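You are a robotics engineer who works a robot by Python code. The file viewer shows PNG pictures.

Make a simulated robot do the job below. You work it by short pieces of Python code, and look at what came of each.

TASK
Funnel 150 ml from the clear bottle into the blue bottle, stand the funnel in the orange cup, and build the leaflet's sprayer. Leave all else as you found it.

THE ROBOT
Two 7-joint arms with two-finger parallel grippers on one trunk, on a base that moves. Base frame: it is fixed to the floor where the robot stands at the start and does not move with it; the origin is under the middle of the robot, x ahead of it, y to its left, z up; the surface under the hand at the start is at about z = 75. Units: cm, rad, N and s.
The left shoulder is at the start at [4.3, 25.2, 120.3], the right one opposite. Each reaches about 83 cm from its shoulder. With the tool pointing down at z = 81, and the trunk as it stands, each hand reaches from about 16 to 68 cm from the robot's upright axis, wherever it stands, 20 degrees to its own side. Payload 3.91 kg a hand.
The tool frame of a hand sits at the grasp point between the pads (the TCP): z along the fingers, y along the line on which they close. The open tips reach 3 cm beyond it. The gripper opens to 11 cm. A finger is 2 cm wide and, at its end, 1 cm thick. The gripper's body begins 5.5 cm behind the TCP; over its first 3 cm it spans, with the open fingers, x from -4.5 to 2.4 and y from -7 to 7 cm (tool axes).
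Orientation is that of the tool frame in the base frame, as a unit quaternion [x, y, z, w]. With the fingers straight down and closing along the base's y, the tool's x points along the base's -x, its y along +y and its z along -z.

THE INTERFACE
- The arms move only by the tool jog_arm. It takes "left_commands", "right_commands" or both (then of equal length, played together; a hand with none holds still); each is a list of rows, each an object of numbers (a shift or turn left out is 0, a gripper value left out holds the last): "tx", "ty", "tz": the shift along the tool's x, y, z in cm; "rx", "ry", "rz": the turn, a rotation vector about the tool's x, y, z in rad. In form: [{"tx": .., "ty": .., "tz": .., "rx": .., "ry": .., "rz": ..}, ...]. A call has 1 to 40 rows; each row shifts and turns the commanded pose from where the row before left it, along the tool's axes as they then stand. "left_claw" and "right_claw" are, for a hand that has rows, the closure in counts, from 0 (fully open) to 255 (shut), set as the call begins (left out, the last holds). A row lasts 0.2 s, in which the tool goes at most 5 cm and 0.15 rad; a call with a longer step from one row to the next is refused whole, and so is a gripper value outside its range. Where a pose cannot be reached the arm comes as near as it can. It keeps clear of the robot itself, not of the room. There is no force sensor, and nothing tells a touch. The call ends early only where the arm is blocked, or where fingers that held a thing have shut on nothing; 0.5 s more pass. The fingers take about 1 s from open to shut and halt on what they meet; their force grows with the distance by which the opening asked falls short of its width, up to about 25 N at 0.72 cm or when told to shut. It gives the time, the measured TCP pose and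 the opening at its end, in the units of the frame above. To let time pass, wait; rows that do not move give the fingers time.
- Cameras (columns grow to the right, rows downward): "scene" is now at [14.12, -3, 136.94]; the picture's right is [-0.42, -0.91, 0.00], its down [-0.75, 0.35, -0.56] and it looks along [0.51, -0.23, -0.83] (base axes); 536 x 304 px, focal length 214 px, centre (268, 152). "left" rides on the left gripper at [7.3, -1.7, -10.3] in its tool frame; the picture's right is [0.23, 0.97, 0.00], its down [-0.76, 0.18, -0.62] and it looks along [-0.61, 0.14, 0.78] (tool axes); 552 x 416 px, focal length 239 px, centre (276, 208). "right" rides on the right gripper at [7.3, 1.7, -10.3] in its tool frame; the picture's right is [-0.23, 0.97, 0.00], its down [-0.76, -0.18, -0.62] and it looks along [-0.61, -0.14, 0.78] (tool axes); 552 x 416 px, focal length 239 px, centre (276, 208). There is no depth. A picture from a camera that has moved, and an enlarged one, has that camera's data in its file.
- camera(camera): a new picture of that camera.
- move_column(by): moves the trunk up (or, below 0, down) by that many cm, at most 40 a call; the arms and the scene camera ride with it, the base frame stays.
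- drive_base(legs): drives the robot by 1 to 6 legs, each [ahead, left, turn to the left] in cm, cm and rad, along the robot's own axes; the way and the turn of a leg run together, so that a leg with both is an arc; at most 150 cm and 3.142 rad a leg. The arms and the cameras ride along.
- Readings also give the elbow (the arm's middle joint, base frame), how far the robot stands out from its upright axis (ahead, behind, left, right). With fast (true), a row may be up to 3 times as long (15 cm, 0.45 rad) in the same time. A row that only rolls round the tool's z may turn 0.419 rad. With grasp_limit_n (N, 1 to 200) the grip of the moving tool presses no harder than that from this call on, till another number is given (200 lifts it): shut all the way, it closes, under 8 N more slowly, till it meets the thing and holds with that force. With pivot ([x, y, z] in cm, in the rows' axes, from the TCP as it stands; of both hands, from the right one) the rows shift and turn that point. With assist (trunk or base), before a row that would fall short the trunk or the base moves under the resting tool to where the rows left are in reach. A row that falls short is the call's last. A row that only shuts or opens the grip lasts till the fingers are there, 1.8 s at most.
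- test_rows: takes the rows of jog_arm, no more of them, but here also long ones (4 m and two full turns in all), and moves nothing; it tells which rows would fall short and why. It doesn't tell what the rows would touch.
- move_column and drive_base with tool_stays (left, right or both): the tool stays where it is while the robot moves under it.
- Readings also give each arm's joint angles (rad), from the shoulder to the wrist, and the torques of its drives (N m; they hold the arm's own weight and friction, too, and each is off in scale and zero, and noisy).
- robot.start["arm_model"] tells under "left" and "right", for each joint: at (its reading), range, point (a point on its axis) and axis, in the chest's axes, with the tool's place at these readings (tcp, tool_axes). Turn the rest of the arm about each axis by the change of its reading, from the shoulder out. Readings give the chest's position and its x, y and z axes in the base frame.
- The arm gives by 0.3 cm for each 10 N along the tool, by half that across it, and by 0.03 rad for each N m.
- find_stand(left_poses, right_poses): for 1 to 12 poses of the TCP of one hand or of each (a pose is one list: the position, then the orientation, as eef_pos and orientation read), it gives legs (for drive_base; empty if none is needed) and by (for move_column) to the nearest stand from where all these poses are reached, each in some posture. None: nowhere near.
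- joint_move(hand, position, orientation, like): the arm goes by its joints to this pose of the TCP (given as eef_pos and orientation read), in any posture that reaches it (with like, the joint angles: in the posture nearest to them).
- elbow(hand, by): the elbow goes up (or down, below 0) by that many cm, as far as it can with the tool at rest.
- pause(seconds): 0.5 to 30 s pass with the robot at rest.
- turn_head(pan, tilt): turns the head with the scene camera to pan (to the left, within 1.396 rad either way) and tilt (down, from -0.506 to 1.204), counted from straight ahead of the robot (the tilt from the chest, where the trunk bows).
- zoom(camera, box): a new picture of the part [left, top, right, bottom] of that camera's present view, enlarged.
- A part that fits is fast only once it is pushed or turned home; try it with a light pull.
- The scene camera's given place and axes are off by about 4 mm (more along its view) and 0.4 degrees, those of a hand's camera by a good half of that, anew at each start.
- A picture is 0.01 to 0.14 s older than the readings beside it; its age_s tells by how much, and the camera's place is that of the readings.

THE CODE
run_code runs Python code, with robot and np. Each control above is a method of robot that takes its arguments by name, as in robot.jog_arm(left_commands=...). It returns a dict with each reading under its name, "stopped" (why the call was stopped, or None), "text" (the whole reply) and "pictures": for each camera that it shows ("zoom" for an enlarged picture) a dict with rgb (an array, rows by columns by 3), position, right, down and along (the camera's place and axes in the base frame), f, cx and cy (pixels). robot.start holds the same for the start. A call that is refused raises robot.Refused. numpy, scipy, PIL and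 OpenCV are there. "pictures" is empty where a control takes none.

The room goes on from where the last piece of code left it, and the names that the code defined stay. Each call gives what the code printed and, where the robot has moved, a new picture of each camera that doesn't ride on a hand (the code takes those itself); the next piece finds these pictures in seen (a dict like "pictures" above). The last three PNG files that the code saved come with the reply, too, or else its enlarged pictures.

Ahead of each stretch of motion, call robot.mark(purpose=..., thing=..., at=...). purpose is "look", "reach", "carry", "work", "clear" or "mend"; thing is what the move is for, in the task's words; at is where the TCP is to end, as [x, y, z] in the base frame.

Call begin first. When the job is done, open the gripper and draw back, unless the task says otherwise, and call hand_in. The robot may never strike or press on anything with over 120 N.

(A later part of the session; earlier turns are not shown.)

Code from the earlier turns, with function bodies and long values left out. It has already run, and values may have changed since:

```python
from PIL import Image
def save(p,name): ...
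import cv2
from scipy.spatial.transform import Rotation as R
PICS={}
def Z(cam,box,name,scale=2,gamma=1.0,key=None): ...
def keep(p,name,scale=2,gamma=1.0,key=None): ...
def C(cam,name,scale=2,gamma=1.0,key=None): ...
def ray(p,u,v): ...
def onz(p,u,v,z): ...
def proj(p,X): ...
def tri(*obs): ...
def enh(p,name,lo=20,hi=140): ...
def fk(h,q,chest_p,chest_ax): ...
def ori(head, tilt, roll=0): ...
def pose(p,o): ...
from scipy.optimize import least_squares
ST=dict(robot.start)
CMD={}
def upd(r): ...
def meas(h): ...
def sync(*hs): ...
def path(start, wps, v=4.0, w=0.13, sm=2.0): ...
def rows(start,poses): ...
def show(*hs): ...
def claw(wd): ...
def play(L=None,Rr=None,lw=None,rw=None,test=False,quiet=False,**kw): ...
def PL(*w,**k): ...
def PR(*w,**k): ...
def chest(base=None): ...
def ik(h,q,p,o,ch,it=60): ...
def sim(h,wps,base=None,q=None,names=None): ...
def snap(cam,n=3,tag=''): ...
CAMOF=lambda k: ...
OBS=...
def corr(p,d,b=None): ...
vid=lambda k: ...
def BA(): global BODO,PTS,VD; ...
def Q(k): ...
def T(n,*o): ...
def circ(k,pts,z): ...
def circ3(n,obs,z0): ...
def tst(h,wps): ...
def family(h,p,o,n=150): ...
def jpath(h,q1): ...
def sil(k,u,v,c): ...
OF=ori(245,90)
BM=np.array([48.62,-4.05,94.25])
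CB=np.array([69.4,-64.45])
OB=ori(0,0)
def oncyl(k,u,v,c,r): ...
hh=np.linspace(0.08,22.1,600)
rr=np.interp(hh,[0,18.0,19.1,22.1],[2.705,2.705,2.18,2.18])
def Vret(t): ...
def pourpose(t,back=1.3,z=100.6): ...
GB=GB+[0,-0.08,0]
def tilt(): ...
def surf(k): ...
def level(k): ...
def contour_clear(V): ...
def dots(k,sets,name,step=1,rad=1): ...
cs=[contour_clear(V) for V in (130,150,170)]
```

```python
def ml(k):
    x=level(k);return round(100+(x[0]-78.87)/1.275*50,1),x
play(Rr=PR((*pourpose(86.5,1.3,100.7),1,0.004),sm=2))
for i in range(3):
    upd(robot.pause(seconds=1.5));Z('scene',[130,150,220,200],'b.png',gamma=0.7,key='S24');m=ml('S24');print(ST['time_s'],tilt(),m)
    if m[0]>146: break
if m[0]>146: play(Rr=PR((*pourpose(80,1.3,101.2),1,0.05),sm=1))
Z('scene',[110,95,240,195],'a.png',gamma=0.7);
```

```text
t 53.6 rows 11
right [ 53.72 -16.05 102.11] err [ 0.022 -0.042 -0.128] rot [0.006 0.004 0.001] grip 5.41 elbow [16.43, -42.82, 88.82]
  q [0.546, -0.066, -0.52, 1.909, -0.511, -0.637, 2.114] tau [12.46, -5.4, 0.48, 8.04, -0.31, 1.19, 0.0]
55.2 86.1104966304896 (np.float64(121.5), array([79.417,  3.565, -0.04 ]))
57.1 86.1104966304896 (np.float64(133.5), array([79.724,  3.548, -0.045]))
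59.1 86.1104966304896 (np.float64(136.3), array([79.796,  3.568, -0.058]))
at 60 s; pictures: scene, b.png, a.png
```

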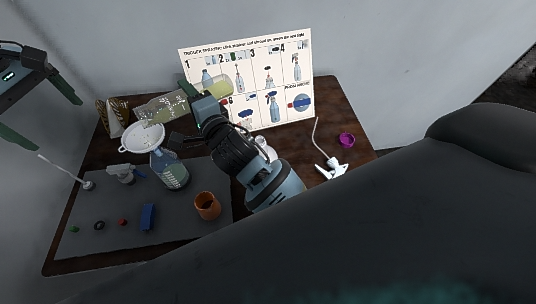

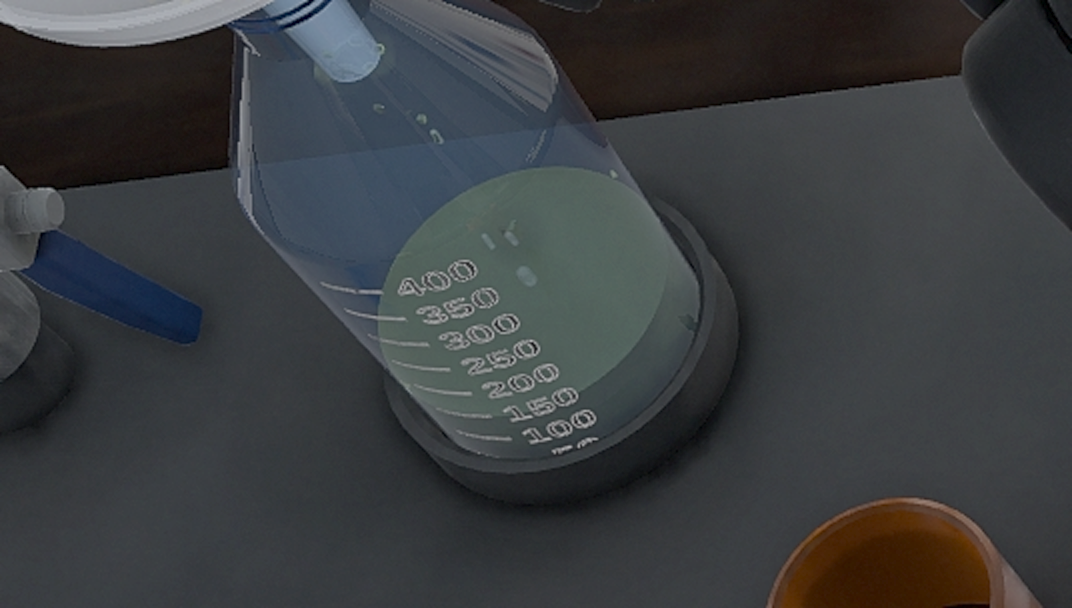

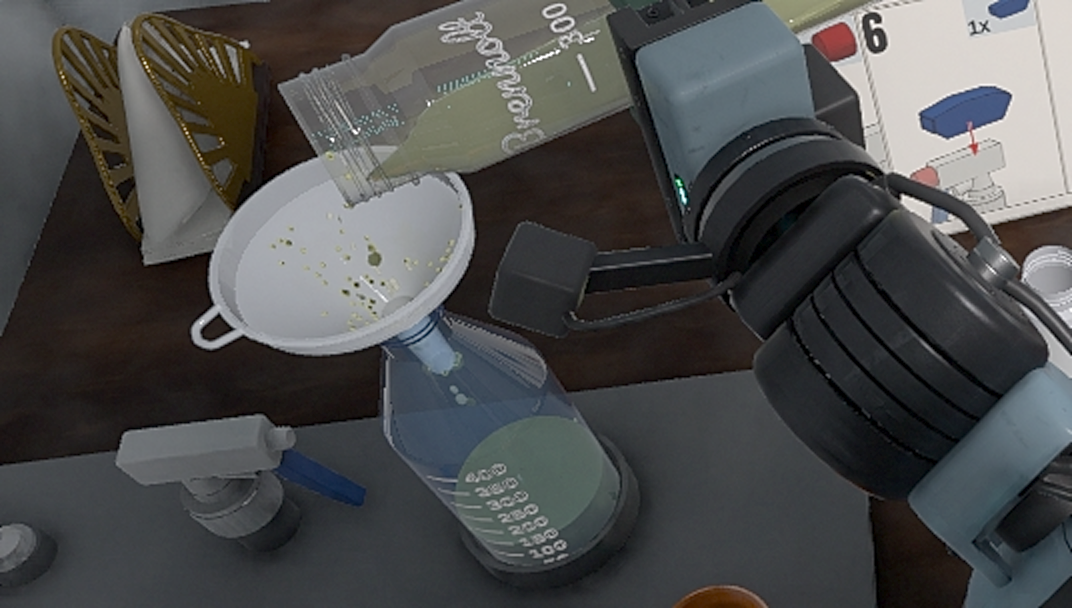

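```python
Z('scene',[130,150,220,200],None,gamma=0.7,key='S24');print(ml('S24'))
play(Rr=PR((*pourpose(86.95,1.3,100.7),1,0.004),sm=1))
for i in range(6):
    Z('scene',[130,150,220,200],'b.png',gamma=0.7,key='S24');m=ml('S24');print(ST['time_s'],tilt(),m)
    if m[0]>146.5: break
    upd(robot.pause(seconds=0.5))
if m[0]>146.5:
    play(Rr=PR((*pourpose(76,1.3,101.7),1,0.04),sm=2));upd(robot.pause(seconds=2))
    Z('scene',[130,150,220,200],'b.png',gamma=0.7,key='S24');print(ml('S24'))
Z('scene',[110,95,240,195],'a.png',gamma=0.7);
```

```text
(np.float64(141.1), array([79.919,  3.553, -0.06 ]))
t 62.8 rows 3
right [ 53.62 -15.81 102.37] err [-0.072  0.186  0.04 ] rot [0.003 0.    0.   ] grip 5.42 elbow [16.43, -42.82, 88.82]
  q [0.546, -0.065, -0.524, 1.911, -0.517, -0.637, 2.107] tau [11.67, -5.79, 0.85, 7.63, -0.44, 1.31, 0.09]
62.8 86.78542134437264 (np.float64(141.1), array([79.917,  3.562, -0.063]))
63.8 86.78542134437264 (np.float64(144.5), array([80.004,  3.588, -0.084]))
64.7 86.78542134437264 (np.float64(146.5), array([80.056,  3.588, -0.092]))
65.6 86.78542134437264 (np.float64(149.0), array([80.119,  3.57 , -0.071]))
t 67.7 rows 7
right [ 53.63 -15.9  101.03] err [-0.103  0.184 -0.047] rot [0.001 0.002 0.002] grip 5.42 elbow [14.76, -41.87, 88.16]
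  q [0.501, -0.115, -0.473, 1.887, -0.494, -0.571, 2.217] tau [11.12, -5.99, -0.06, 7.89, -0.27, 1.21, 0.03]
(np.float64(144.0), array([79.991,  3.674, -0.201]))
at 70 s; pictures: scene, b.png, a.png
```

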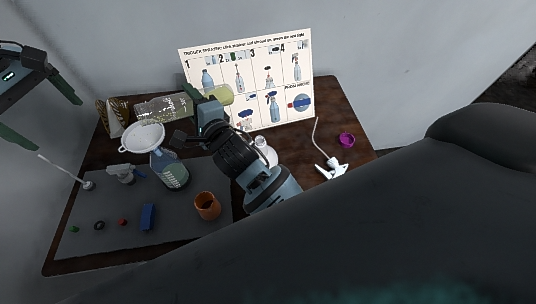

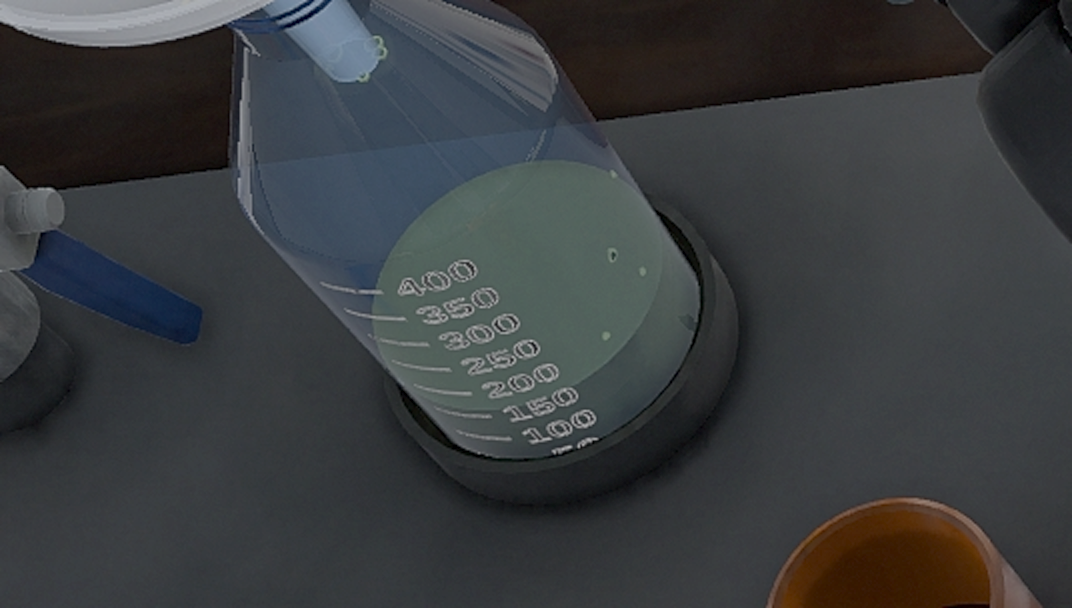

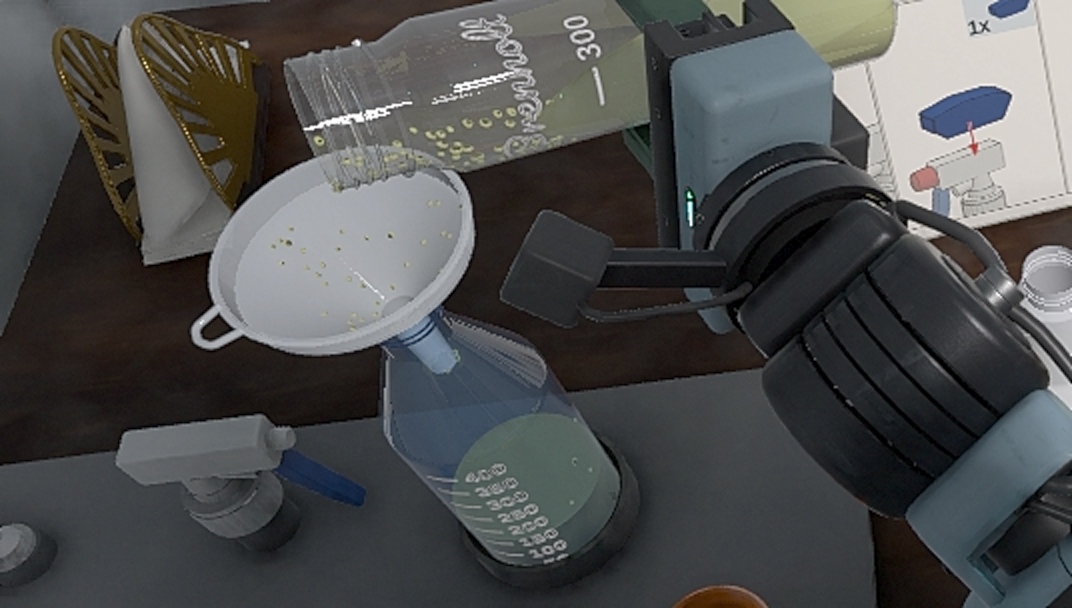

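```python
pts=[(373,315),(400,240),(460,186),(550,159),(620,180),(661,255),(630,338),(580,383)]
for z in (80.0,80.15,80.3): print(z,circ('S24',pts,z),'axis',BM)
robot.mark(purpose='carry',thing='clear bottle',at=GB.tolist())
BACK=[(*pourpose(62,2.0,105.5),2,0.09),([54,-33,106],ori(18,0,-35)),([57,-56,106],ori(5,0,-8)),([64,-64.3,98],OB),(GB+[0,0,3.5],OB),(GB+[0,0,0.0],OB,1.3)]
tst('right',BACK)
play(Rr=PR(*BACK,v=4,w=0.11,sm=2.5))
C('right','a.png',key='R13');Z('scene',[300,45,380,115],'b.png',gamma=0.9,key='S25');
```

```text
80.0 (array([48.805, -3.978,  3.537]), 0.054) axis [48.62 -4.05 94.25]
80.15 (array([48.71 , -4.034,  3.528]), 0.054) axis [48.62 -4.05 94.25]
80.3 (array([48.615, -4.089,  3.518]), 0.054) axis [48.62 -4.05 94.25]
right every row is in reach
t 75.0 rows 25
right [ 68.94 -64.61  85.6 ] err [ 0.04 -0.08  0.1 ] rot [-0.004 -0.003 -0.001] grip 5.42 elbow [20.98, -66.65, 95.58]
  q [0.574, 0.693, -0.293, 1.148, 1.271, 0.304, 2.644] tau [11.67, 10.98, 5.14, 4.7, -0.16, 0.96, 0.07]
at 75 s; pictures: scene, a.png, b.png
```

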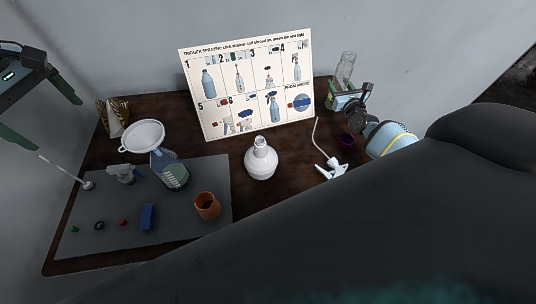

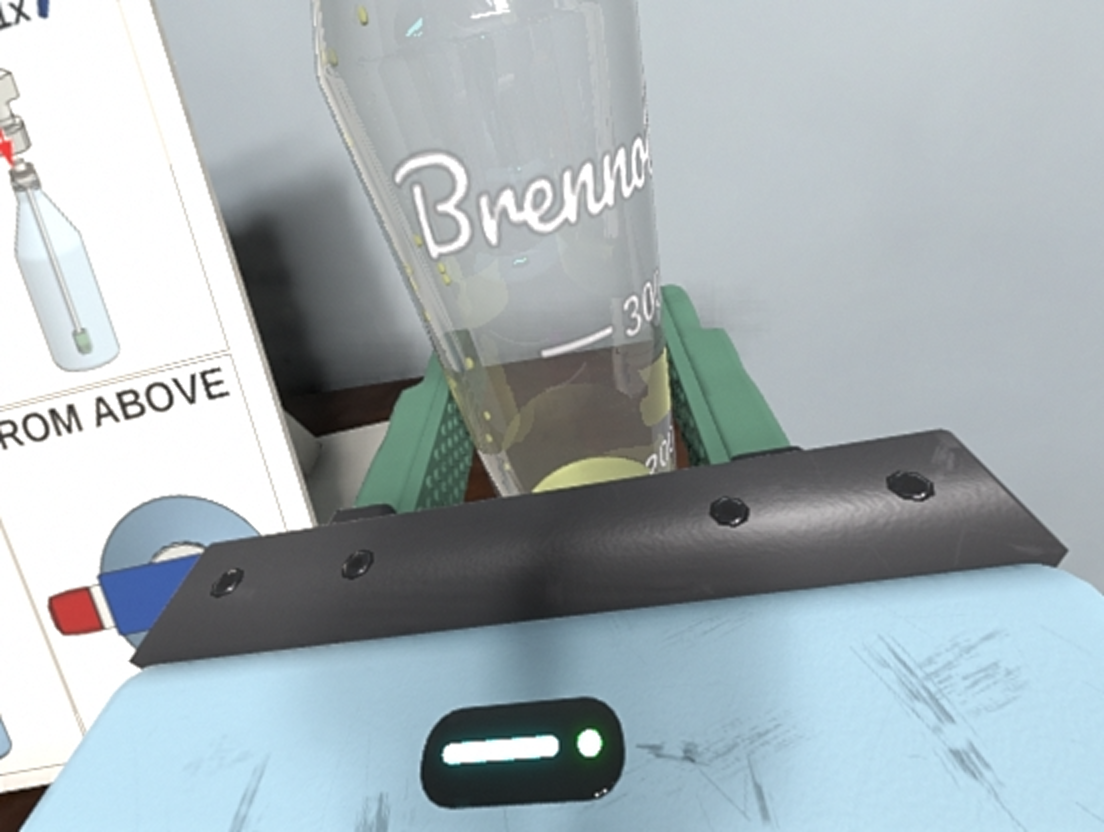

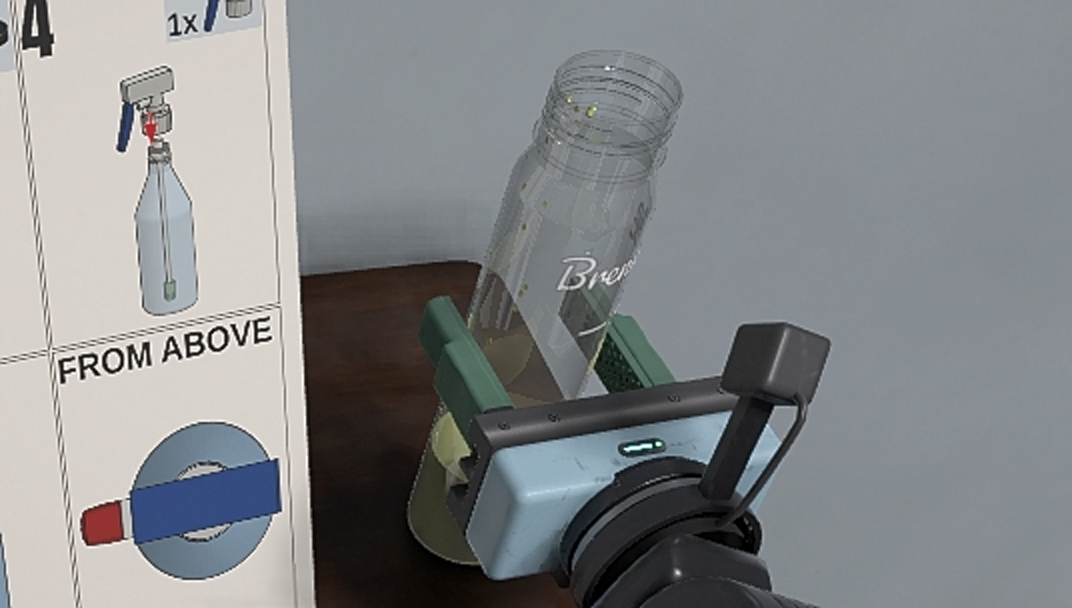

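```python
robot.mark(purpose='clear',thing='clear bottle',at=[57,-64.5,91])
play(Rr=[(GB+[0,0,-0.1],OB)]*2,rw=8.5)
assert ST['right_grip_width']>8
robot.mark(purpose='reach',thing='funnel',at=[48.65,-4.0,99.6])
play(L=PL(([48.66,-4.03,105.5],OF),([48.66,-4.03,103.2],OF,2)),Rr=PR(([62,GB[1],86.3],OB,2.5),([57,-64.5,91],ori(0,8))))
Z('right',[230,110,380,250],'a.png',key='R14');Z('left',[180,65,370,235],'b.png',key='L13',gamma=0.8);Z('scene',[130,150,220,200],'c.png',gamma=0.7,key='S26');
```

```text
t 76.0 rows 2
right [ 68.91 -64.54  85.35] err [ 0.01 -0.01 -0.05] rot [-0.001  0.003  0.001] grip 8.54 elbow [20.73, -66.81, 95.59]
  q [0.574, 0.691, -0.288, 1.148, 1.276, 0.297, 2.637] tau [11.95, 10.54, 5.46, 5.26, -0.15, 0.95, 0.03]
t 78.0 rows 7
left [ 48.75  -4.15 103.39] err [ 0.09 -0.12  0.19] rot [ 0.001 -0.002  0.002] grip 11.02 elbow [26.27, 17.08, 121.58]
  q [1.941, 0.394, -1.574, 1.463, -1.538, 1.587, -1.148] tau [20.85, 2.1, 6.15, 0.14, 0.07, -0.2, -0.24]
right [ 56.95 -64.5   90.95] err [-0.05  0.   -0.05] rot [ 0.003 -0.002 -0.   ] grip 8.54 elbow [11.38, -76.41, 102.14]
  q [0.03, 1.005, -0.099, 1.841, 2.354, 0.499, 1.798] tau [6.62, 11.29, 7.08, 4.09, -0.55, 0.17, 0.04]
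at 78 s; pictures: scene, a.png, b.png, c.png
```

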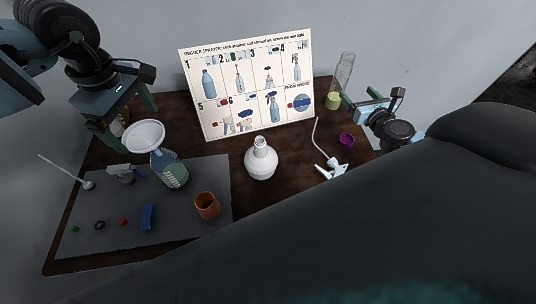

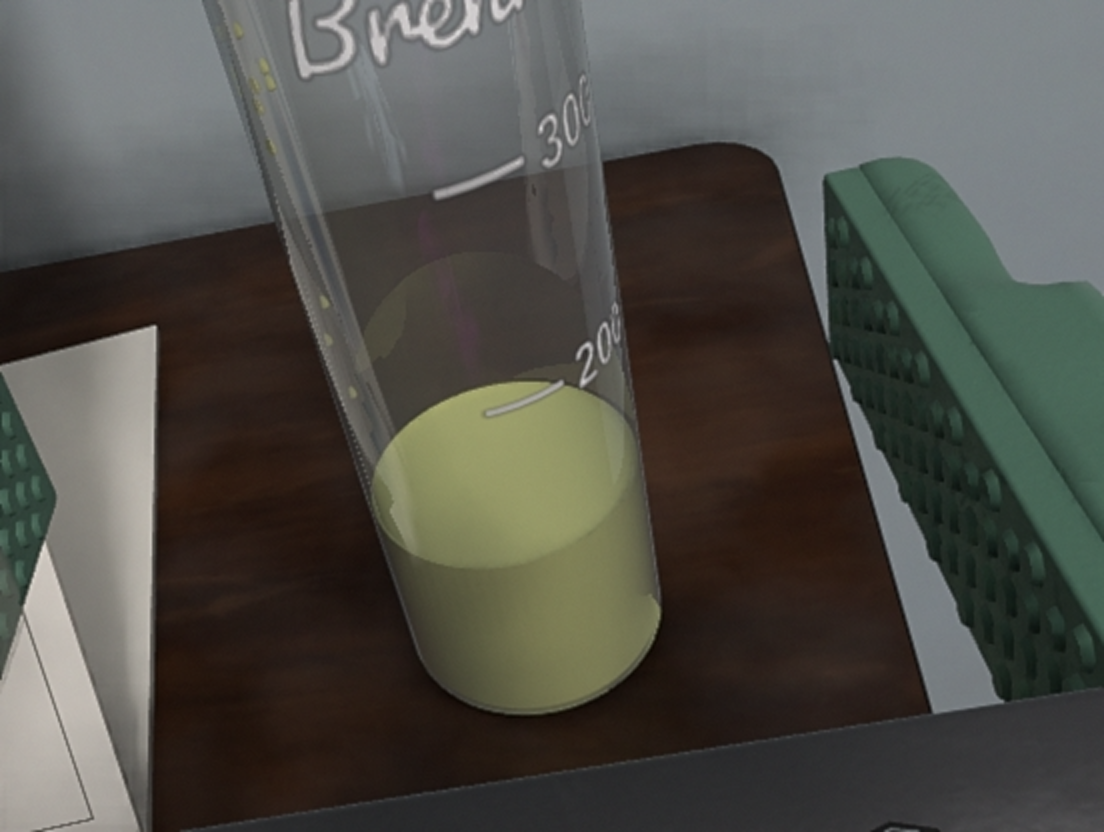

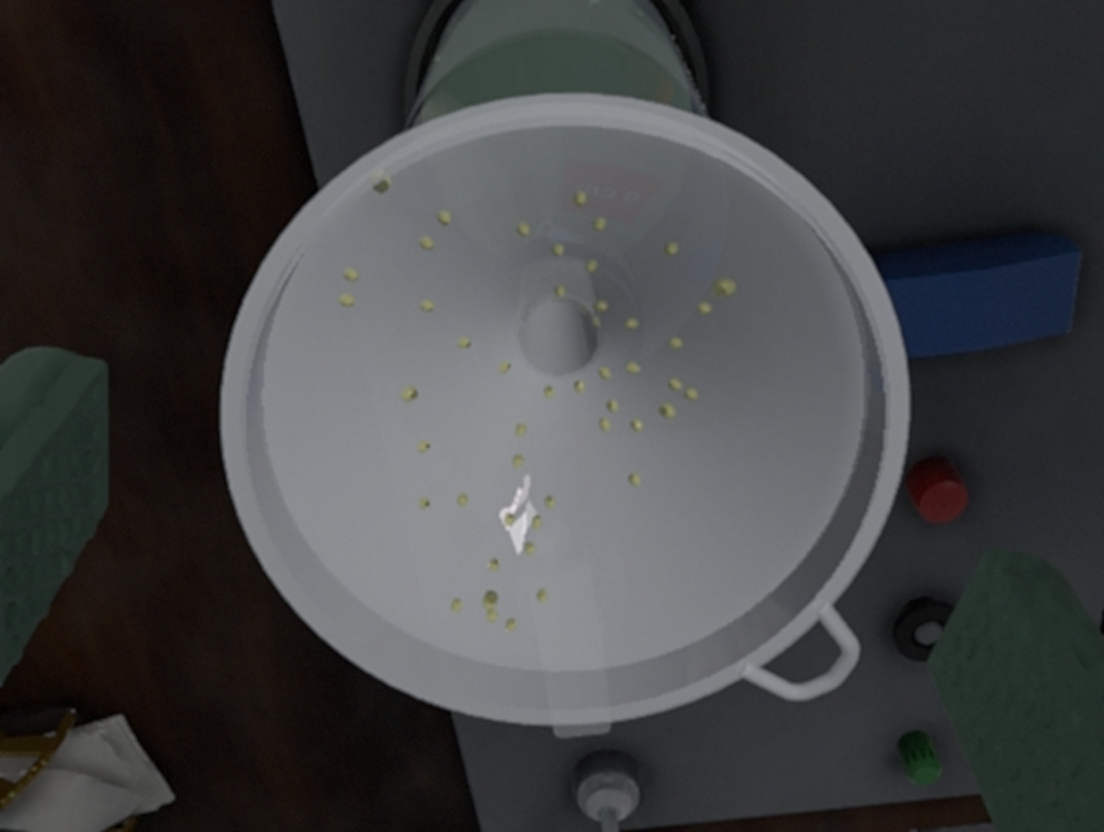

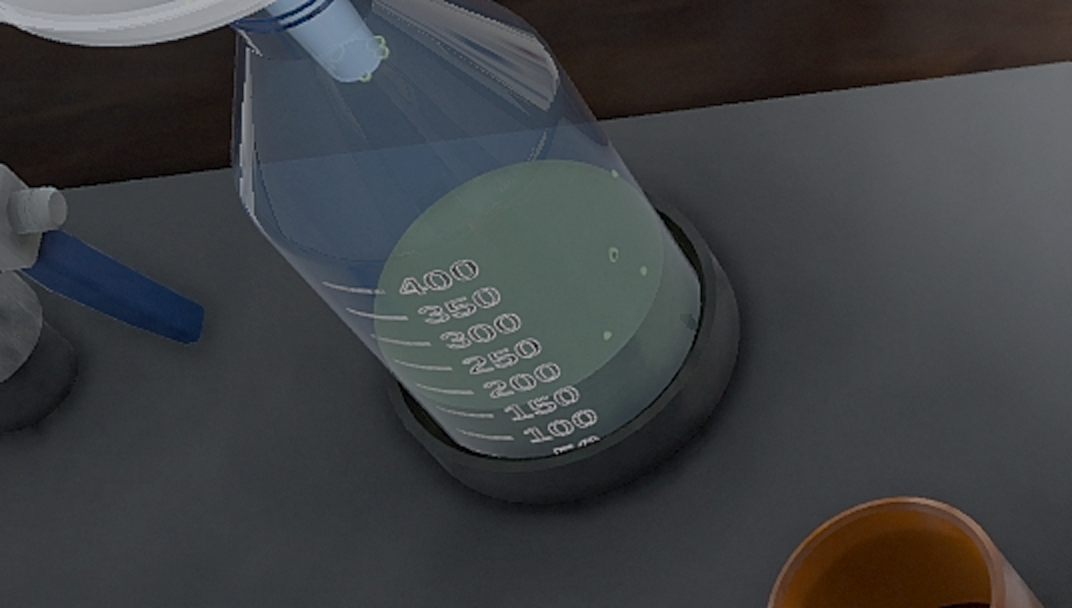

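```python
z3=oncyl('R14',480,183,CB,2.8)[2];z2=oncyl('R14',527,402,CB,2.8)[2];zl=oncyl('R14',520,563,CB,2.705)[2]
print(z3,z2,zl,'left in clear bottle',200+(zl-z2)/(z3-z2)*100)
FUN=circ3('funnel',{'L13':[(220,420),(910,405),(565,93),(565,726),(320,188),(815,182),(322,638)],'S17':[(244,220),(300,112),(400,52),(490,34),(590,70),(615,130)]},98.8)
```

```text
87.93049989281292 83.56532692789885 79.7400913523197 left in clear bottle 112.3692095061241
funnel [48.294 -4.128 99.207  4.575] maxres 0.114
at 78 s; pictures: none, as the robot has not moved
```

```python
g=np.array([48.47,-4.05,99.6])
play(L=PL((g,OF),v=2.5),quiet=True)
play(L=[CMD['left']],lw=0,grasp_limit_n=9)
assert 8<ST['left_grip_width']<9.8
CUP=np.array([36.5,-13.28,83.5])
robot.mark(purpose='carry',thing='funnel to the orange cup',at=[36.5,-13.3,87.6])
play(L=PL((g+[0,0,5],OF,2),(g+[0,0,8.5],OF,2.5),([CUP[0],CUP[1],104],OF,3.5),([CUP[0],CUP[1],94],OF,3),sm=1.5))
Z('left',[180,25,370,235],'b.png',key='L14',gamma=0.8);Z('scene',[135,140,255,230],'c.png',gamma=0.7,key='S27');
```

```text
t 81.4 rows 1
left [48.41 -4.24 99.74] err [-0.06 -0.19  0.14] rot [ 0.    -0.004 -0.001] grip 8.69 elbow [26.38, 17.34, 119.8]
  q [1.887, 0.403, -1.6, 1.482, -1.583, 1.534, -1.138] tau [20.76, 2.24, 6.12, 0.14, 0.07, -0.14, -0.22]
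t 84.6 rows 14
left [ 36.35 -13.39  94.18] err [-0.15 -0.11  0.18] rot [ 0.    -0.004  0.002] grip 8.62 elbow [26.95, 15.5, 117.09]
  q [1.806, 0.351, -1.682, 1.902, -1.709, 1.463, -0.653] tau [18.09, 2.47, 6.27, 1.52, -0.03, -0.25, -0.15]
at 85 s; pictures: scene, b.png, c.png
```

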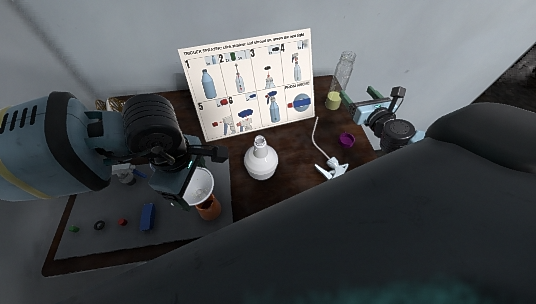

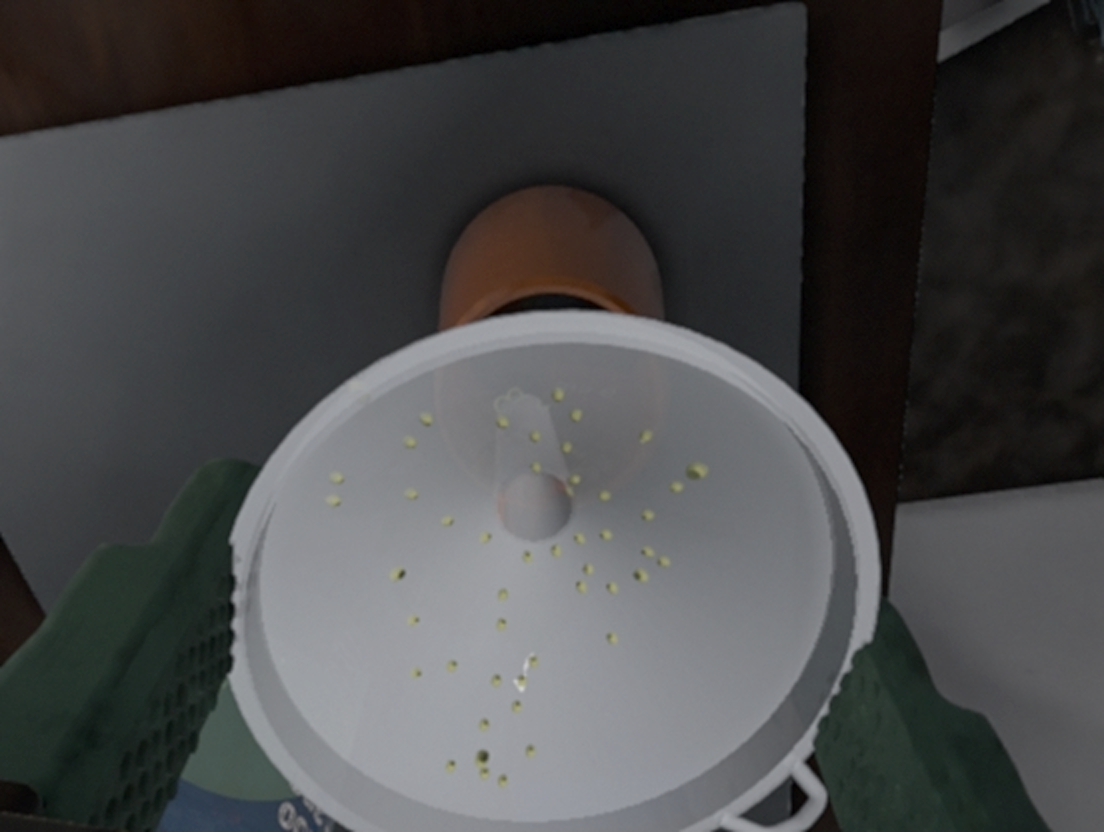

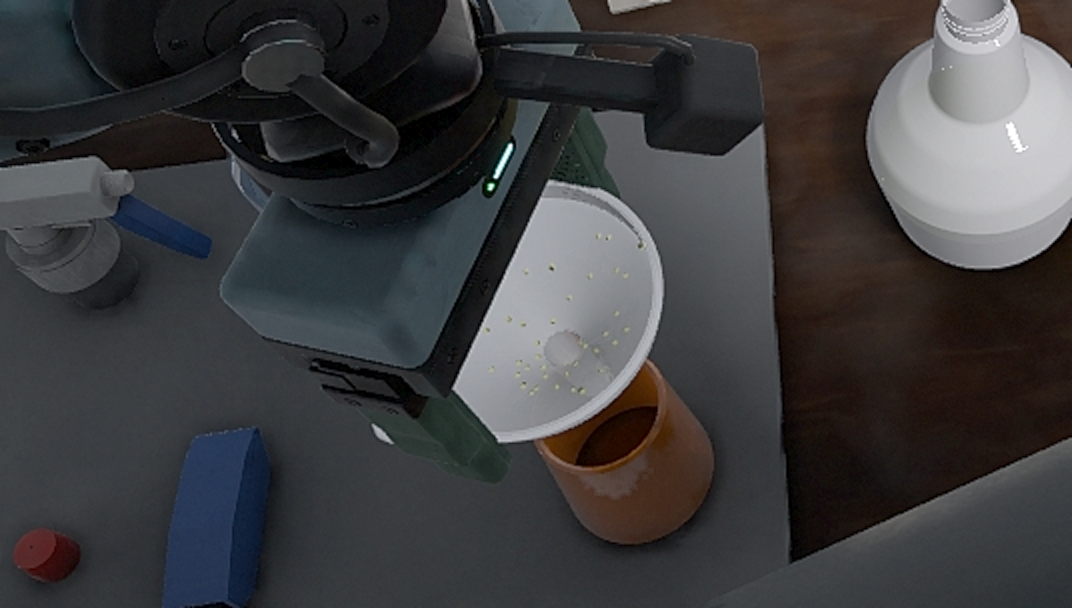

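```python
play(L=PL(([CUP[0]-.05,CUP[1]+.1,89.5],OF,2),([CUP[0]-.05,CUP[1]+.1,87.45],OF,1)))
print(ST['stands out'],ST['robot x, y, heading'])
for k,u,v in [('L12',838,160),('L12',1000,138),('L14',897,505),('L14',1100,478),('L9',355,808),('L9',700,772)]: print(onz(Q(k),u,v,0))
Z('left',[180,25,370,235],'b.png',key='L15',gamma=0.8);Z('scene',[135,150,255,240],'c.png',gamma=0.7);
```

```text
t 86.5 rows 7
left [ 36.51 -13.28  87.58] err [ 0.06 -0.1   0.13] rot [ 0.    -0.004 -0.001] grip 8.62 elbow [26.77, 15.09, 113.4]
  q [1.712, 0.33, -1.772, 1.827, -1.82, 1.367, -0.675] tau [17.65, 2.22, 6.26, 1.89, -0.04, -0.13, -0.13]
[53.2, 28.0, 39.3, 60.7] [-1.54, -25.01, 0.21]
[-8.725 36.954  0.   ]
[-42.03   39.698   0.   ]
[ 5.396 36.37   0.   ]
[-17.682  37.734   0.   ]
[-14.517  37.378   0.   ]
[-45.362  40.059  -0.   ]
at 86 s; pictures: scene, b.png, c.png
```

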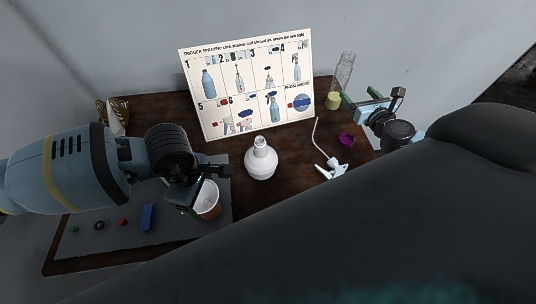

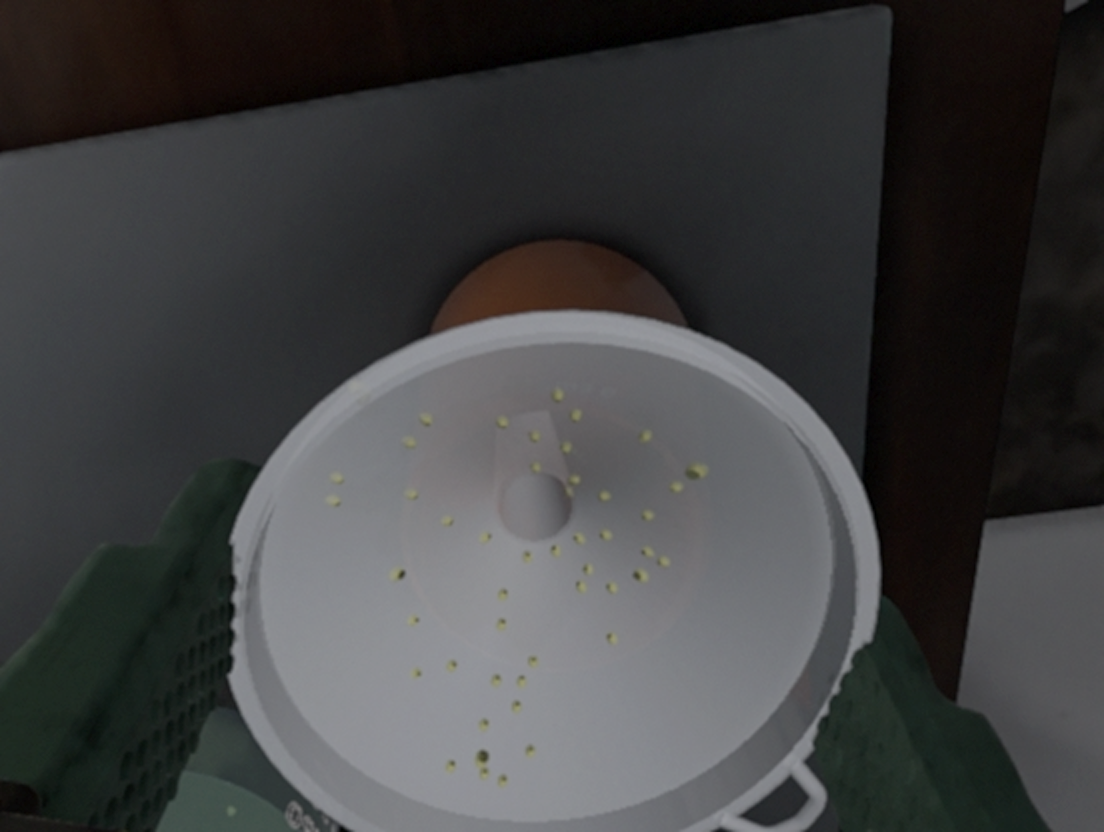

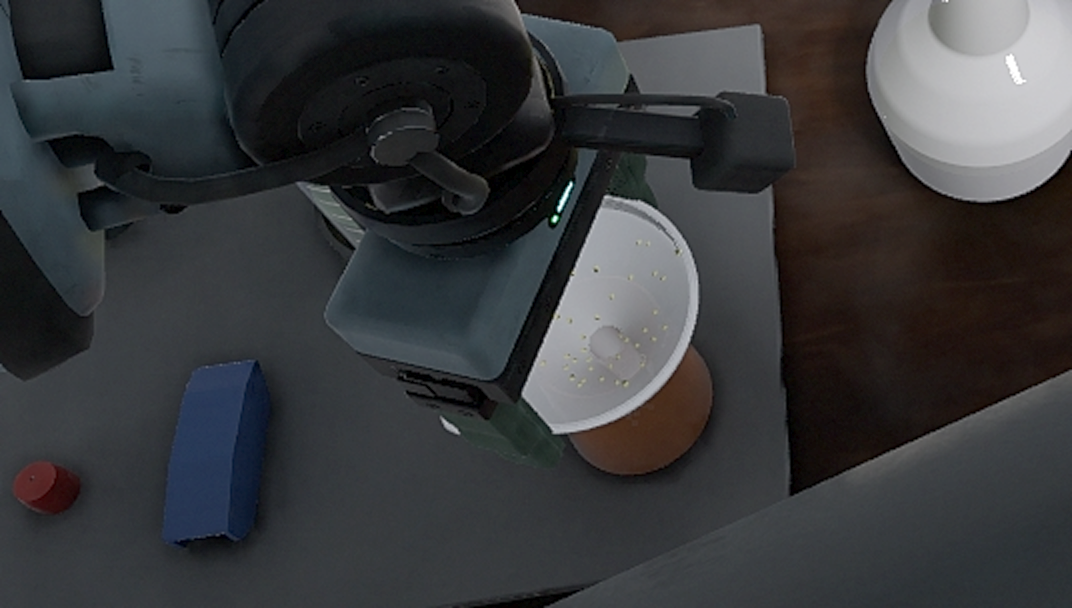

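```python
robot.mark(purpose='clear',thing='funnel',at=[36.5,-13.2,95])
play(L=[(np.array([CUP[0]-.05,CUP[1]+.1,87.2]),OF)]*2,lw=11)
assert ST['left_grip_width']>10.5
play(L=PL(([CUP[0]-.05,CUP[1]+.1,92],OF,2.5),([36,-10,96],OF)))
OS=ori(262,90)
family('left',[39.08,23.05,85],OS,80)
C('left','b.png',key='L16',gamma=0.7);
```

```text
t 87.1 rows 2
left [ 36.58 -13.2   87.36] err [ 0.13 -0.02  0.16] rot [ 0.    -0.004 -0.001] grip 11.01 elbow [26.63, 15.21, 113.35]
  q [1.709, 0.332, -1.775, 1.829, -1.826, 1.363, -0.674] tau [17.5, 2.18, 5.72, 1.77, -0.03, -0.23, -0.26]
t 88.7 rows 6
left [ 36.23 -10.08  96.12] err [ 0.23 -0.08  0.12] rot [-0.001 -0.003 -0.001] grip 11.01 elbow [25.26, 18.67, 118.29]
  q [1.843, 0.454, -1.663, 1.967, -1.67, 1.48, -0.696] tau [17.9, 1.78, 6.06, 0.59, 0.12, -0.03, -0.17]
[ 0.89 -0.06  0.48  1.54  2.82  2.01 -2.45] [17.  4. 94.]
[ 0.9  -0.08  0.5   1.54 -0.36 -2.    0.67] [17.  4. 94.]
[ 0.8   0.49 -0.15  1.54  0.54 -1.94  1.34] [10. 19. 95.]
[ 0.81  0.51 -0.17  1.54 -2.58  1.93 -1.78] [10. 19. 96.]
[ 1.21 -0.38  1.05  1.54  2.23  1.73 -2.85] [ 24.  -4. 101.]
[ 1.24 -0.4   1.11  1.54 -0.96 -1.69  0.27] [ 25.  -4. 102.]
[ 1.03  0.86 -0.75  1.54  1.04 -1.63  1.66] [  9.  27. 104.]
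[ 1.06  0.88 -0.81  1.54 -2.07  1.6  -1.46] [  9.  28. 105.]
[-1.15  2.23  0.93  1.54 -1.49  1.   -1.34] [ 14.  30. 120.]
[-1.15  2.23  0.93  1.54  1.65 -1.    1.8 ] [ 14.  30. 120.]
[ 2.18  0.78 -2.56  1.54  1.88 -0.8   1.76] [ 17.  28. 125.]
[ 2.18  0.78 -2.57  1.54 -1.26  0.8  -1.39] [ 17.  28. 125.]
[ 2.18 -0.14  2.56  1.54 -2.05 -0.69  0.2 ] [ 30.   5. 127.]
[-0.85  2.57  0.26  1.54  2.24 -0.59  1.58] [ 20.  24. 128.]
[-0.85  2.57  0.26  1.54 -0.9   0.59 -1.56] [ 20.  24. 128.]
at 89 s; pictures: scene, b.png
```

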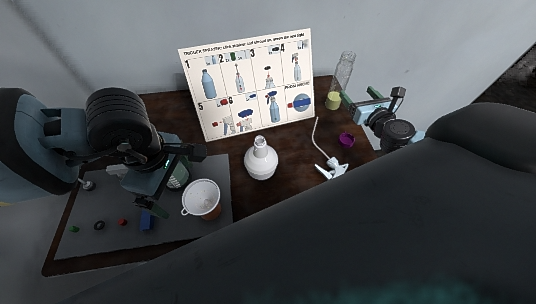

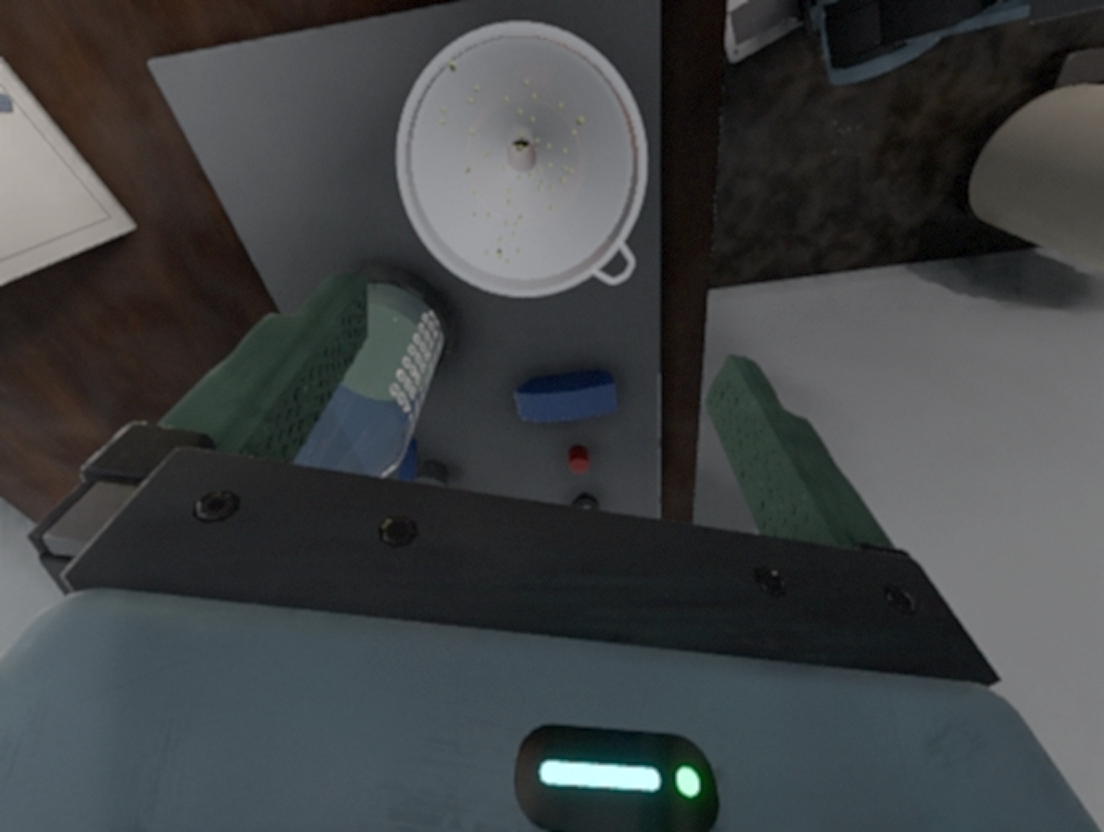

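```python
pre=(np.array([39.08,23.05,85.5]),OS)
q,e,el=ik('left',[0.88,0.68,-0.4,1.54,-2.37,1.82,-1.65],*pre,chest());print(q,e,el);jpath('left',q)
sim('left',[([39.08,23.05,79.7],OS),([43,22,88],OS),([46,22,100],OS),([52,22.2,100],OS),([52,22.2,96.5],OS)],q=q);
Z('left',[190,135,270,225],'a.png',key='L17',gamma=0.6);Z('left',[240,170,330,262],'b.png',key='L18',gamma=0.5);
```

```text
[ 0.867  0.672 -0.387  1.547 -2.35   1.827 -1.626] 2.171986412209175e-07 [ 8.745 23.481 98.752]
   [ 36. -10.  96.] z [ 0. -0. -1.] elbow [ 25.  19. 118.]
   [ 39. -10.  97.] z [ 0.1 -0.1 -1. ] elbow [ 24.  20. 115.]
   [41. -8. 97.] z [ 0.1 -0.1 -1. ] elbow [ 23.  20. 112.]
   [44. -5. 96.] z [ 0.1 -0.1 -1. ] elbow [ 21.  21. 109.]
   [45. -1. 95.] z [ 0.2 -0.1 -1. ] elbow [ 19.  21. 106.]
   [46.  5. 93.] z [ 0.2 -0.1 -1. ] elbow [ 17.  22. 104.]
   [45. 11. 91.] z [ 0.1 -0.1 -1. ] elbow [ 15.  23. 102.]
   [43. 17. 88.] z [ 0.1 -0.  -1. ] elbow [ 12.  23. 100.]
   [39. 23. 86.] z [-0.  0. -1.] elbow [ 9. 23. 99.]
[39.08 23.05 79.7 ] q [ 0.81  0.62 -0.4   1.44 -2.42  1.7  -1.68] err 0.000 elbow [ 8. 22. 97.] maxy 23
[43 22 88] q [ 1.01  0.6  -0.43  1.43 -2.38  1.87 -1.64] err 0.000 elbow [ 13.  22. 100.] maxy 22
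[ 46  22 100] q [ 1.34  0.65 -0.6   1.38 -2.18  2.01 -1.55] err 0.000 elbow [ 17.  24. 108.] maxy 24
[ 52.   22.2 100. ] q [ 1.45  0.42 -0.48  1.01 -2.47  1.97 -1.76] err 0.000 elbow [ 23.  19. 109.] maxy 22
[52.  22.2 96.5] q [ 1.38  0.39 -0.42  1.   -2.54  1.93 -1.8 ] err 0.000 elbow [ 23.  18. 107.] maxy 18
at 89 s; pictures: a.png, b.png
```

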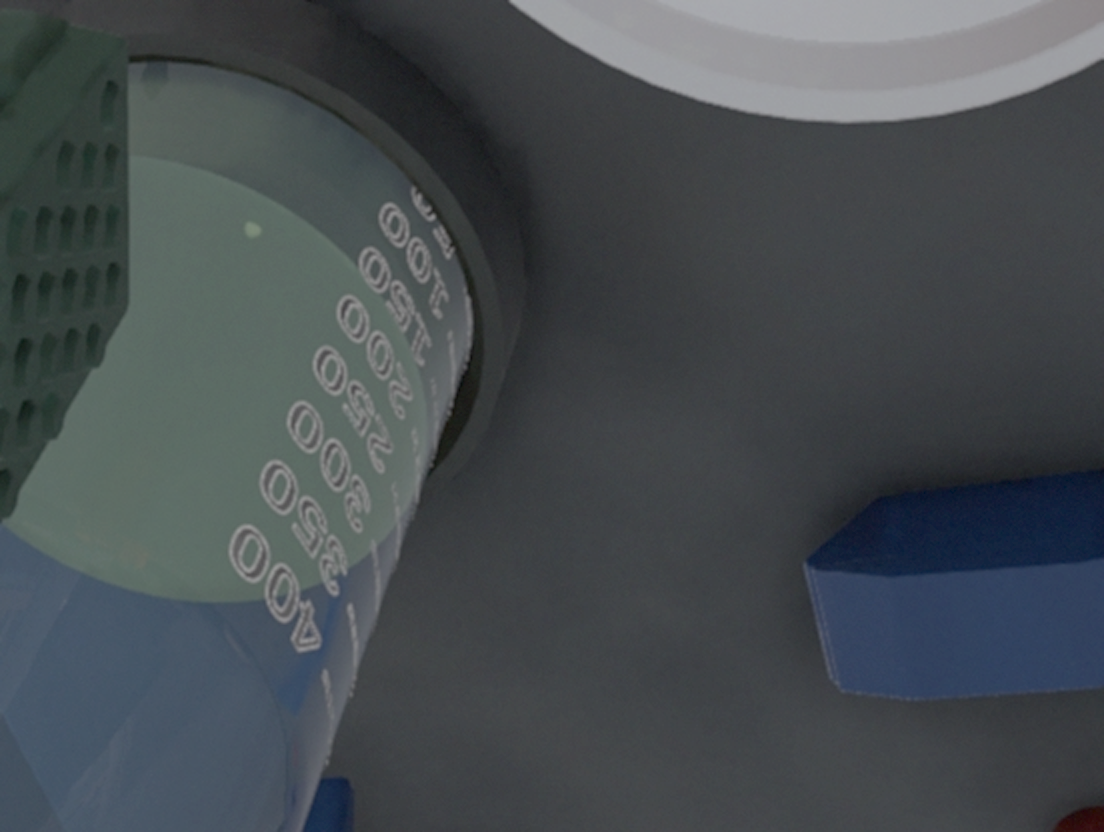

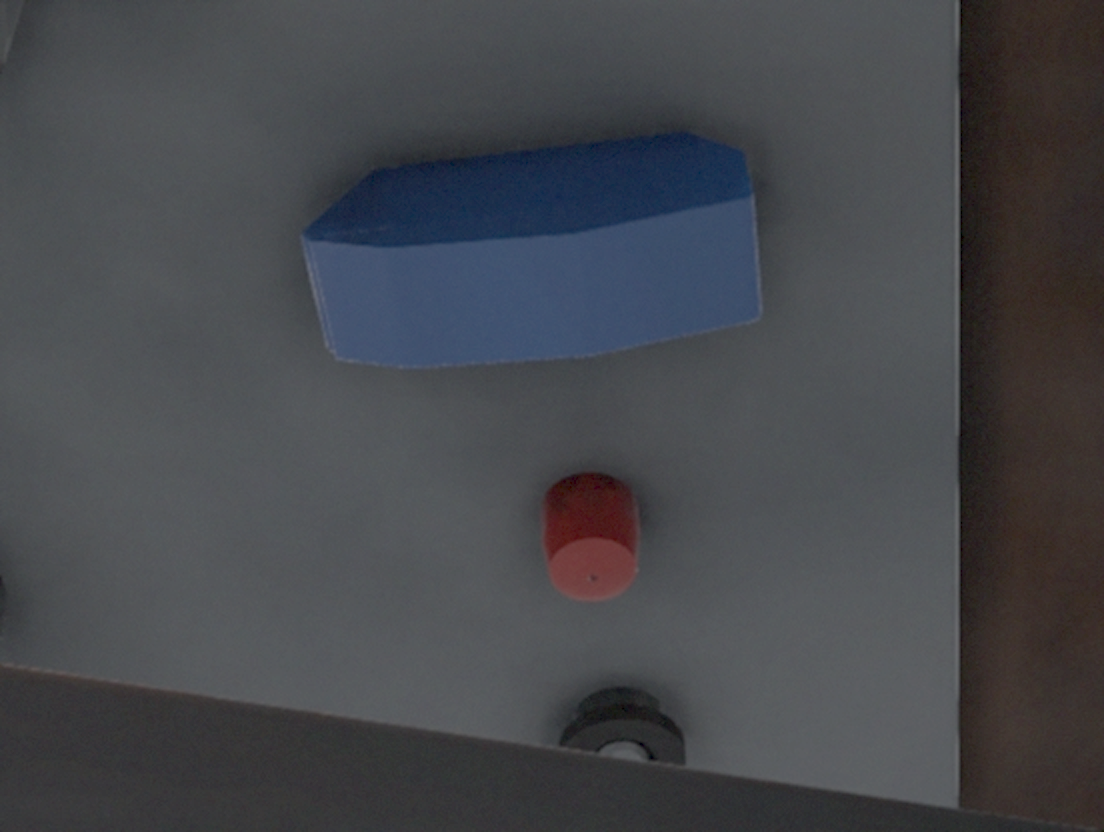

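```python
snap('left',4,'after cup')
OBS['nozzle']+=[('L18',593,578)];OBS['sh fr']+=[('L18',304,234)];OBS['sh nr']+=[('L18',752,196)];OBS['sh nl']+=[('L18',761,319)]
OBS['mat nr']+=[('L15',889,9),('L14',804,5)];OBS['mat fr']+=[('L16',149,62)];OBS['leaf bl']+=[('L16',136,229)]
def swivel(h,q,dz):
    q=np.array(q,float);t0,R0,pts,_=fk(h,q,*chest());z1=pts[3][2]+dz
    for _ in range(300):
        t,Rt,pts,ax=fk(h,q,*chest());J=np.vstack([np.cross(ax,t-pts).T/30,ax.T]);n=np.linalg.svd(J)[2][-1]
        if abs(pts[3][2]-z1)<0.3:break
        s=np.sign((fk(h,q+n*1e-3,*chest())[2][3][2]-pts[3][2])*(z1-pts[3][2]))
        q,_,_=ik(h,q+s*n*0.02,t0,R.from_matrix(R0),chest())
    return q
for dz in (0,-12,-15):
    q=swivel('left',ST['left_joint angles'],dz);print(dz,q)
    sim('left',[([36,5,90],OS),([39.08,23.05,85.5],OS),([39.08,23.05,79.7],OS),([44,22,88],OS),([47,22,100],OS),([52,22.2,100],OS)],q=q)
q=sim('left',[([36,2,88],OS)]);q=swivel('left',q,-18);print(q)
sim('left',[([39.08,23.05,85.5],OS),([39.08,23.05,79.7],OS),([44,22,88],OS),([47,22,100],OS),([52,22.2,100],OS)],q=q);
Z('scene',[135,150,255,240],'c.png',gamma=0.7);
```

```text
0 [ 1.843  0.454 -1.663  1.967 -1.67   1.48  -0.696]
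[36  5 90] q [ 1.75  0.83 -1.74  1.96 -1.78  1.36 -0.75] err 0.000 elbow [ 16.  28. 116.] maxy 28
[39.08 23.05 85.5 ] q [ 1.69  1.   -1.75  1.55 -1.68  1.21 -1.34] err 0.000 elbow [ 11.  31. 116.] maxy 31
[39.08 23.05 79.7 ] q [ 1.59  0.93 -1.78  1.44 -1.71  1.1  -1.36] err 0.000 elbow [ 12.  30. 113.] maxy 30
[44 22 88] q [ 1.74  0.87 -1.72  1.39 -1.63  1.28 -1.38] err 0.000 elbow [ 15.  29. 116.] maxy 29
[ 47  22 100] q [ 1.93  0.83 -1.66  1.33 -1.54  1.51 -1.42] err 0.000 elbow [ 17.  28. 121.] maxy 29
[ 52.   22.2 100. ] q [ 1.92  0.65 -1.65  1.02 -1.52  1.52 -1.56] err 0.000 elbow [ 21.  24. 121.] maxy 26
-12 [ 1.414  0.395 -1.185  1.967 -1.937  1.893 -0.794]
[36  5 90] q [ 1.21  0.76 -1.05  1.96 -2.02  1.75 -0.88] err 0.000 elbow [ 13.  26. 105.] maxy 26
[39.08 23.05 85.5 ] q [ 1.18  0.94 -0.99  1.55 -1.98  1.52 -1.42] err 0.000 elbow [  9.  29. 107.] maxy 29
[39.08 23.05 79.7 ] q [ 1.11  0.88 -1.02  1.44 -2.03  1.41 -1.46] err 0.000 elbow [  9.  28. 105.] maxy 29
[44 22 88] q [ 1.3   0.8  -1.    1.39 -1.99  1.6  -1.46] err 0.000 elbow [ 14.  27. 107.] maxy 28
[ 47  22 100] q [ 1.53  0.75 -0.97  1.33 -1.92  1.82 -1.47] err 0.000 elbow [ 17.  26. 112.] maxy 27
[ 52.   22.2 100. ] q [ 1.62  0.59 -1.    1.01 -1.99  1.78 -1.6 ] err 0.000 elbow [ 22.  23. 114.] maxy 25
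-15 [ 1.301  0.345 -1.058  1.967 -2.031  2.007 -0.848]
[36  5 90] q [ 0.96  0.59 -0.7   1.96 -2.23  1.98 -1.04] err 0.000 elbow [12. 21. 98.] maxy 21
[39.08 23.05 85.5 ] q [ 0.88  0.69 -0.42  1.55 -2.32  1.81 -1.61] err 0.000 elbow [ 9. 24. 99.] maxy 24
[39.08 23.05 79.7 ] q [ 0.82  0.64 -0.43  1.44 -2.39  1.68 -1.66] err 0.000 elbow [ 8. 22. 97.] maxy 23
[44 22 88] q [ 1.05  0.59 -0.47  1.39 -2.37  1.85 -1.64] err 0.000 elbow [ 14.  22. 101.] maxy 22
[ 47  22 100] q [ 1.35  0.61 -0.59  1.33 -2.21  2.   -1.58] err 0.000 elbow [ 18.  23. 108.] maxy 23
[ 52.   22.2 100. ] q [ 1.45  0.43 -0.49  1.01 -2.45  1.97 -1.76] err 0.000 elbow [ 23.  19. 109.] maxy 21
[36  2 88] q [ 1.72  0.74 -1.75  1.95 -1.82  1.34 -0.68] err 0.000 elbow [ 18.  26. 115.] maxy 26
[ 0.939  0.529 -0.756  1.945 -2.294  1.961 -0.999]
[39.08 23.05 85.5 ] q [ 0.9   0.73 -0.48  1.55 -2.27  1.77 -1.58] err 0.000 elbow [  9.  25. 100.] maxy 25
[39.08 23.05 79.7 ] q [ 0.85  0.68 -0.51  1.44 -2.33  1.65 -1.63] err 0.000 elbow [ 8. 23. 98.] maxy 24
[44 22 88] q [ 1.07  0.63 -0.53  1.39 -2.31  1.82 -1.61] err 0.000 elbow [ 14.  23. 102.] maxy 23
[ 47  22 100] q [ 1.37  0.63 -0.62  1.33 -2.19  1.99 -1.57] err 0.000 elbow [ 18.  24. 108.] maxy 24
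[ 52.   22.2 100. ] q [ 1.47  0.46 -0.58  1.01 -2.36  1.94 -1.72] err 0.000 elbow [ 23.  20. 110.] maxy 22
at 89 s; pictures: c.png
```

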